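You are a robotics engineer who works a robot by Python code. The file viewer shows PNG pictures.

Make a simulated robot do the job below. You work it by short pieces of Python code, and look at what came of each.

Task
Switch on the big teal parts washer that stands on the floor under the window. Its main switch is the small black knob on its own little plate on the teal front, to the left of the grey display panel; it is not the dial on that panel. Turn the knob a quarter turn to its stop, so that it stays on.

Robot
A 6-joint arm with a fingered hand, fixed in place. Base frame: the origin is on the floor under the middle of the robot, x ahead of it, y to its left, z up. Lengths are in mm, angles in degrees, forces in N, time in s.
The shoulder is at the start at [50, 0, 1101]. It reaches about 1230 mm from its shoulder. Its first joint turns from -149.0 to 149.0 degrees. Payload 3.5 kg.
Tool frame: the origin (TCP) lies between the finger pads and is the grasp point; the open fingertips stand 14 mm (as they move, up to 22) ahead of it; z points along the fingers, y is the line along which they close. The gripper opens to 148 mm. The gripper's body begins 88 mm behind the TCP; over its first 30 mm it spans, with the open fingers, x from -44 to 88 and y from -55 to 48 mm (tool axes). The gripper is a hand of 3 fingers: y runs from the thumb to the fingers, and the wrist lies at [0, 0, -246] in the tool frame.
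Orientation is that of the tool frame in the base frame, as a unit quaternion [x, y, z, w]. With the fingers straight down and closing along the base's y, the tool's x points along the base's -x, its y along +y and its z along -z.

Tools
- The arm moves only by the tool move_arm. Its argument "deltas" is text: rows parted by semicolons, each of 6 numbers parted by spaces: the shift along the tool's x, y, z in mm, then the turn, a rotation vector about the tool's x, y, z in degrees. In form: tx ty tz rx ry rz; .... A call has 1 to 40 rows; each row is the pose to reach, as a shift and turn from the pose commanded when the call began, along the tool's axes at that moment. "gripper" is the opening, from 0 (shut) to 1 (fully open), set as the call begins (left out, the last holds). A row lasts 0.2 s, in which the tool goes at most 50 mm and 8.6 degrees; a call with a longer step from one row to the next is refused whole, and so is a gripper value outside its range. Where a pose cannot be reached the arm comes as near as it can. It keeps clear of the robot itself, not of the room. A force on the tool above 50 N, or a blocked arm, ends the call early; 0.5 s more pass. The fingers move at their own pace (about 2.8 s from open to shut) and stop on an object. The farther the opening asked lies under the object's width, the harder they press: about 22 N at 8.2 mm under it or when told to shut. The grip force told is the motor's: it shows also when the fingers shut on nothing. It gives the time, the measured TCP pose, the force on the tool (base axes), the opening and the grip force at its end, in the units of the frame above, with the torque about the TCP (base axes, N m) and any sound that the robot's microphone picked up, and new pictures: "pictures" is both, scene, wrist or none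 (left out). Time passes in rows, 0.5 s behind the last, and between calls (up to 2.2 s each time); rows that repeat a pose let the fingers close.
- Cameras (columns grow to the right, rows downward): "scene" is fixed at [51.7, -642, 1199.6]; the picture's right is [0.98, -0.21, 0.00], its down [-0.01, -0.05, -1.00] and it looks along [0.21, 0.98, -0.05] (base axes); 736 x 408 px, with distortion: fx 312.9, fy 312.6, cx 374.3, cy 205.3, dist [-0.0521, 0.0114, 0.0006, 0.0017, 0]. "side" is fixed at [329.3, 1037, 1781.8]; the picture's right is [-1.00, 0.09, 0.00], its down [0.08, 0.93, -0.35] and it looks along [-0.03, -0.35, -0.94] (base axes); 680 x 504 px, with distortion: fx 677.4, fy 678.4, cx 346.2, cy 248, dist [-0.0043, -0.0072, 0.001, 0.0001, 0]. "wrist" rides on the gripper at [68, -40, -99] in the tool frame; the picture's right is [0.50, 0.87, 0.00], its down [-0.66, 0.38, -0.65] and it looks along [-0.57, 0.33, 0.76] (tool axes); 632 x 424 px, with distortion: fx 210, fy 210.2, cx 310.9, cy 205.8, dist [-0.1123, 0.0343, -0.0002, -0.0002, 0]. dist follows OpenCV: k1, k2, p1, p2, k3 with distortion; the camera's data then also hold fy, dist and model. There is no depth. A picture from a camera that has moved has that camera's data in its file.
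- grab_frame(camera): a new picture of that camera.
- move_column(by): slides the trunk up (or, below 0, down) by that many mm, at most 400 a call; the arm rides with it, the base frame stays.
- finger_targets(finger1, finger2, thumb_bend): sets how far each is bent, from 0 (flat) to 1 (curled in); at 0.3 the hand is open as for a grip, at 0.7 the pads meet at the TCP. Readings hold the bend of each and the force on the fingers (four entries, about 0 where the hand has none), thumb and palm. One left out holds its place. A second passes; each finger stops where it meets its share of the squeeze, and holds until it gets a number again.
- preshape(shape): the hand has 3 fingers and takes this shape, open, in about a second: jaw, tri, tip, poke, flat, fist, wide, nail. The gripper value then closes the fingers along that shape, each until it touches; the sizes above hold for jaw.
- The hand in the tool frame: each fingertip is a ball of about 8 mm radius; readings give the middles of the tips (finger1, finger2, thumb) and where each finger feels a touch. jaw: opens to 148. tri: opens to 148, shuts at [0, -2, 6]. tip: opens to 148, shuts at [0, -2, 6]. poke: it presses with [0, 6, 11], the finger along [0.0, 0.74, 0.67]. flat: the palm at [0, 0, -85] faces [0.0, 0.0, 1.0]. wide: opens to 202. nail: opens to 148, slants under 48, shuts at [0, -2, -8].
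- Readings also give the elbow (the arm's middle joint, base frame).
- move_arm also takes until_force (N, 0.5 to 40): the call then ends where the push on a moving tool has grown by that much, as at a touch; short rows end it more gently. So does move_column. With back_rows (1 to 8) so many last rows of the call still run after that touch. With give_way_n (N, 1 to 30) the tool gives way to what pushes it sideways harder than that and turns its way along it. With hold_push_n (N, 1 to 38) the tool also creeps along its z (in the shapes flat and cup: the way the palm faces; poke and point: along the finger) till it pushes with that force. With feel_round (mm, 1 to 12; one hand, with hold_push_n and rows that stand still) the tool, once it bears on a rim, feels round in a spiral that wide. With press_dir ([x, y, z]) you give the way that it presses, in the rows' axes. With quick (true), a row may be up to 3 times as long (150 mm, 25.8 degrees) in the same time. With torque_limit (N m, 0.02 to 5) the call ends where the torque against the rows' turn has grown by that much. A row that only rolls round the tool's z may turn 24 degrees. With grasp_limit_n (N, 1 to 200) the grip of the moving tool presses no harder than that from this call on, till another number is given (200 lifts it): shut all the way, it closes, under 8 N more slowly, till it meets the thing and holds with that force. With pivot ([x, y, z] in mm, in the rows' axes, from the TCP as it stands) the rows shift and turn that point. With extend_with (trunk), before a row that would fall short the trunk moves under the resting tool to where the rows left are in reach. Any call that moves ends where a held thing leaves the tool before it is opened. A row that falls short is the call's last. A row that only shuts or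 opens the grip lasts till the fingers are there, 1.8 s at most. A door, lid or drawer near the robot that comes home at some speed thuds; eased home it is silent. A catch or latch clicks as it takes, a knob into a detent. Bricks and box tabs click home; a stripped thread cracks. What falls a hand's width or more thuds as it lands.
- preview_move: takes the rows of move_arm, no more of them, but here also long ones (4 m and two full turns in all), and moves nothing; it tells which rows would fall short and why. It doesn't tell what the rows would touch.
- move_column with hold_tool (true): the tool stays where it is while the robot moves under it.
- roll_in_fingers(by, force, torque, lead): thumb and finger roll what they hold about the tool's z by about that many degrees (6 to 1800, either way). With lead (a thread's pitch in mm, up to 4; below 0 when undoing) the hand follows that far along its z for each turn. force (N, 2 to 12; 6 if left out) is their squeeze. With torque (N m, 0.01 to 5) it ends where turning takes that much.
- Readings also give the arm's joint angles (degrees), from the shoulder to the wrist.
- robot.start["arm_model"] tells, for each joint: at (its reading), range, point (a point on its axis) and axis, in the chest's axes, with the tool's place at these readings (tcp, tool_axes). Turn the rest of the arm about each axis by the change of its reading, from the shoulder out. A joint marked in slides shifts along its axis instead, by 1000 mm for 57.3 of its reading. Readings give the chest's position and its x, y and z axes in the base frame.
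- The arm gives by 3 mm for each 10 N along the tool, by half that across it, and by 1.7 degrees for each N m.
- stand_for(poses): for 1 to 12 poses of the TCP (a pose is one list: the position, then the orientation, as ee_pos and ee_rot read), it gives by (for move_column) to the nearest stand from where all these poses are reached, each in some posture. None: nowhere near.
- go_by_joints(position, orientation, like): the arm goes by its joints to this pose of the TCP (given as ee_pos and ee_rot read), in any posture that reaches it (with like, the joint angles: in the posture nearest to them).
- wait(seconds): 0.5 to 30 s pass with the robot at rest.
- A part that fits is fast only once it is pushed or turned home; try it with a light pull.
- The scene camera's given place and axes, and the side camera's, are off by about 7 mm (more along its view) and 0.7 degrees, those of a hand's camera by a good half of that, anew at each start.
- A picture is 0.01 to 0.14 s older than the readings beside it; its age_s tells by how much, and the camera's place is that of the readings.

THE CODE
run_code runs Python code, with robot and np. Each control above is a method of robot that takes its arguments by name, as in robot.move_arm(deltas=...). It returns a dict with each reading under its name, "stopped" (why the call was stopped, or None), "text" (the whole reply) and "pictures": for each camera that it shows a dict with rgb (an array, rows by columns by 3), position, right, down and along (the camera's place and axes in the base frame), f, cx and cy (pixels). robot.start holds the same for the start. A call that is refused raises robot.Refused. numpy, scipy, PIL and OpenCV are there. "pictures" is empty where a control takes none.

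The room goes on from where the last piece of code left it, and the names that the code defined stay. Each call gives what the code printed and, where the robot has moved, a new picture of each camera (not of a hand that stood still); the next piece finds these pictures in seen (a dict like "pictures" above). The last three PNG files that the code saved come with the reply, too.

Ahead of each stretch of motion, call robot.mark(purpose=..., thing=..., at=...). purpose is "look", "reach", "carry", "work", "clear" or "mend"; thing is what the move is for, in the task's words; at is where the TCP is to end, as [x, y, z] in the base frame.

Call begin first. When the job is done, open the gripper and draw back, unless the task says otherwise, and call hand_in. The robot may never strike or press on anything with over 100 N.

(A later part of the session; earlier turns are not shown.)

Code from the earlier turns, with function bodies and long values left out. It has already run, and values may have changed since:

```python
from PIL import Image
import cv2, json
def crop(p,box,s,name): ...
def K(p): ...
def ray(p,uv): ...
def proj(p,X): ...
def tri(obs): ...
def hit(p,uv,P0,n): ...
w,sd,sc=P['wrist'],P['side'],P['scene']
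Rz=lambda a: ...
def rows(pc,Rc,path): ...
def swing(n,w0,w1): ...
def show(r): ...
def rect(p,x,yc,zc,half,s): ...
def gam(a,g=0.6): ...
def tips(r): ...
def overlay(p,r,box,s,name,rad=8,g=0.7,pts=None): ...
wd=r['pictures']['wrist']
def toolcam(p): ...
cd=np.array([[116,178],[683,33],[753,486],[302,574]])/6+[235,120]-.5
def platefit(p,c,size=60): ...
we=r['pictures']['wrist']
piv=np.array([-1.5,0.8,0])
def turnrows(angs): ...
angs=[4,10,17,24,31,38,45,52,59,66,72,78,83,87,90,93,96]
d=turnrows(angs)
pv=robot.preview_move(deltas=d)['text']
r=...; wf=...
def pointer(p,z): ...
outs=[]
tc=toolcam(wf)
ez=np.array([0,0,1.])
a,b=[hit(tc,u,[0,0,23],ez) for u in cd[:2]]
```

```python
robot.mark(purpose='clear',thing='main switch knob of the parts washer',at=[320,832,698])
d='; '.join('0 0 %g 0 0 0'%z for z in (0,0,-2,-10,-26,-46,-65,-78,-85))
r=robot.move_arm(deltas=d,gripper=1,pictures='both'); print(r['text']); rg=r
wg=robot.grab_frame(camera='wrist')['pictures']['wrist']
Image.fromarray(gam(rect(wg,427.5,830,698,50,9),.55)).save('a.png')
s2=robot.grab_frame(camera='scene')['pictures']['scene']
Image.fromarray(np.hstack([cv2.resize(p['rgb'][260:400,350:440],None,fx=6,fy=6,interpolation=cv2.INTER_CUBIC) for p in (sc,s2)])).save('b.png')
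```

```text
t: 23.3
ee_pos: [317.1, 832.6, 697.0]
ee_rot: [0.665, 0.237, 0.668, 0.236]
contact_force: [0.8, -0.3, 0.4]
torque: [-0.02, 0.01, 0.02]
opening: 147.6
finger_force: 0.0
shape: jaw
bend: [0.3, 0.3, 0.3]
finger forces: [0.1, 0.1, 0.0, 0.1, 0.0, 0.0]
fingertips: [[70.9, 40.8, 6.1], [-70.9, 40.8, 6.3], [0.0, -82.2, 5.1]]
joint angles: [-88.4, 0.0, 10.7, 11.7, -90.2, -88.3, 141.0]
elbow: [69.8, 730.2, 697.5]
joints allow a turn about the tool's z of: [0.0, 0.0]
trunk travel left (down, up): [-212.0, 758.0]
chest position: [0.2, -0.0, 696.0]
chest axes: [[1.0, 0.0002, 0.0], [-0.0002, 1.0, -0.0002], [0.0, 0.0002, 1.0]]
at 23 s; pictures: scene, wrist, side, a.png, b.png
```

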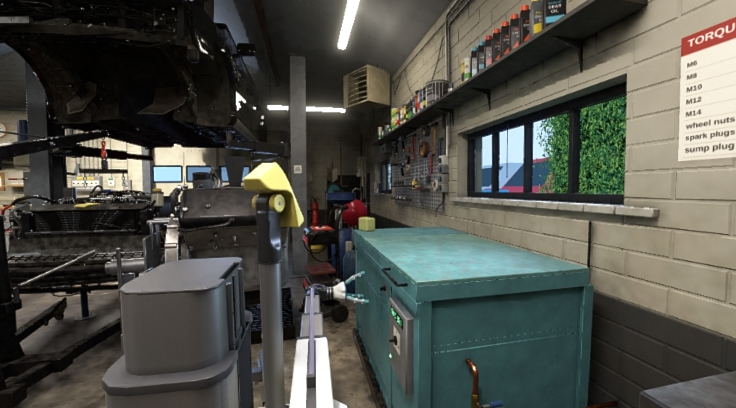

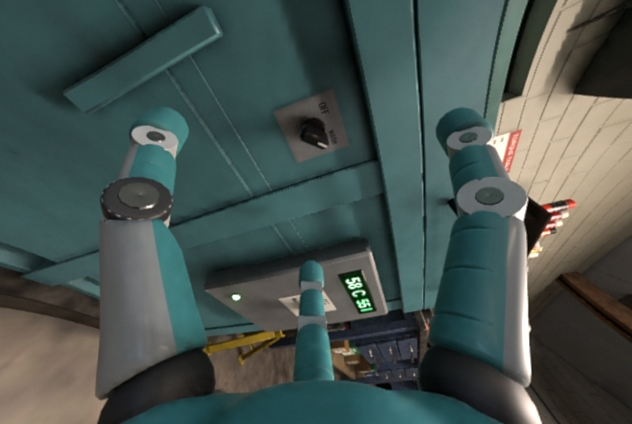

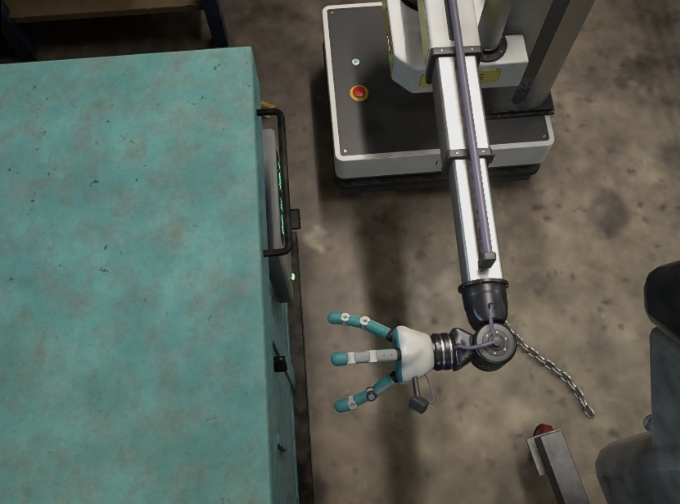

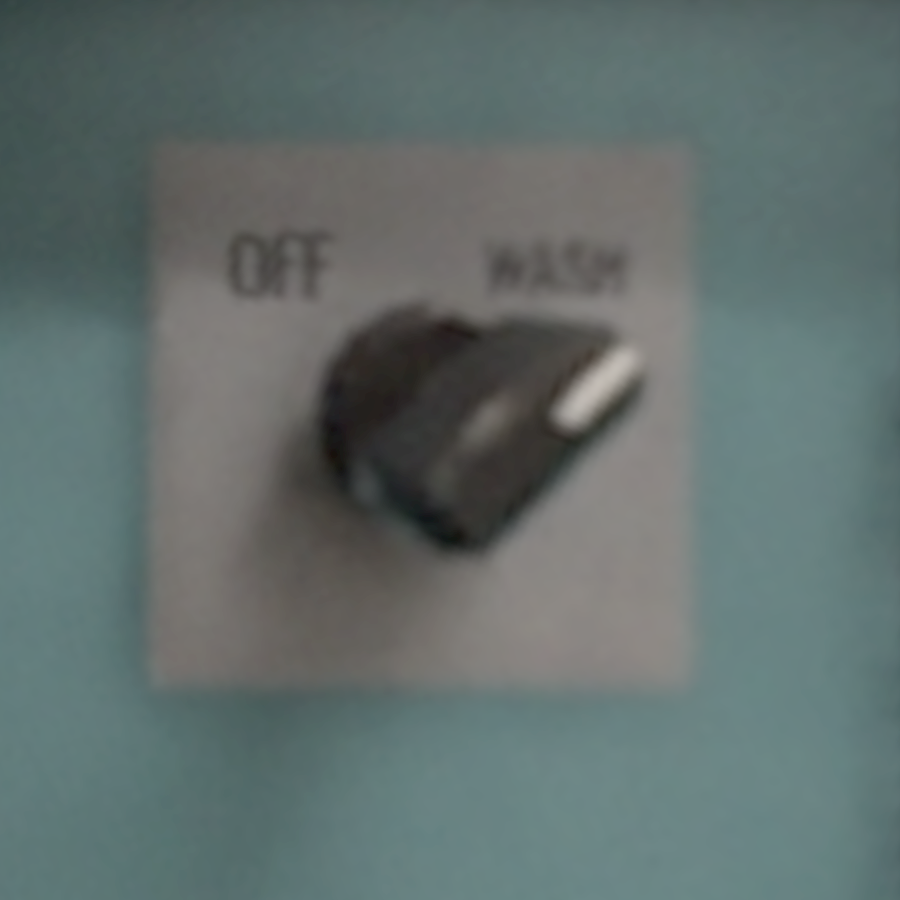

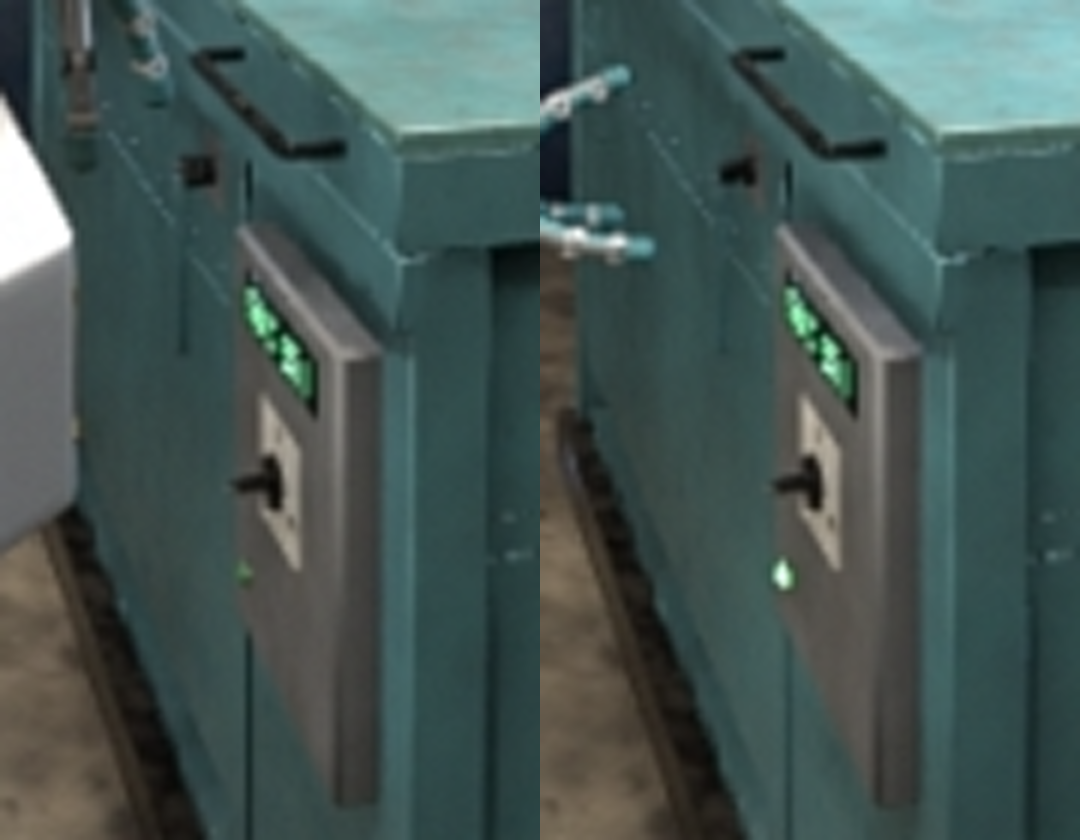

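Request:
hand_in()

```text
Handed in.
```

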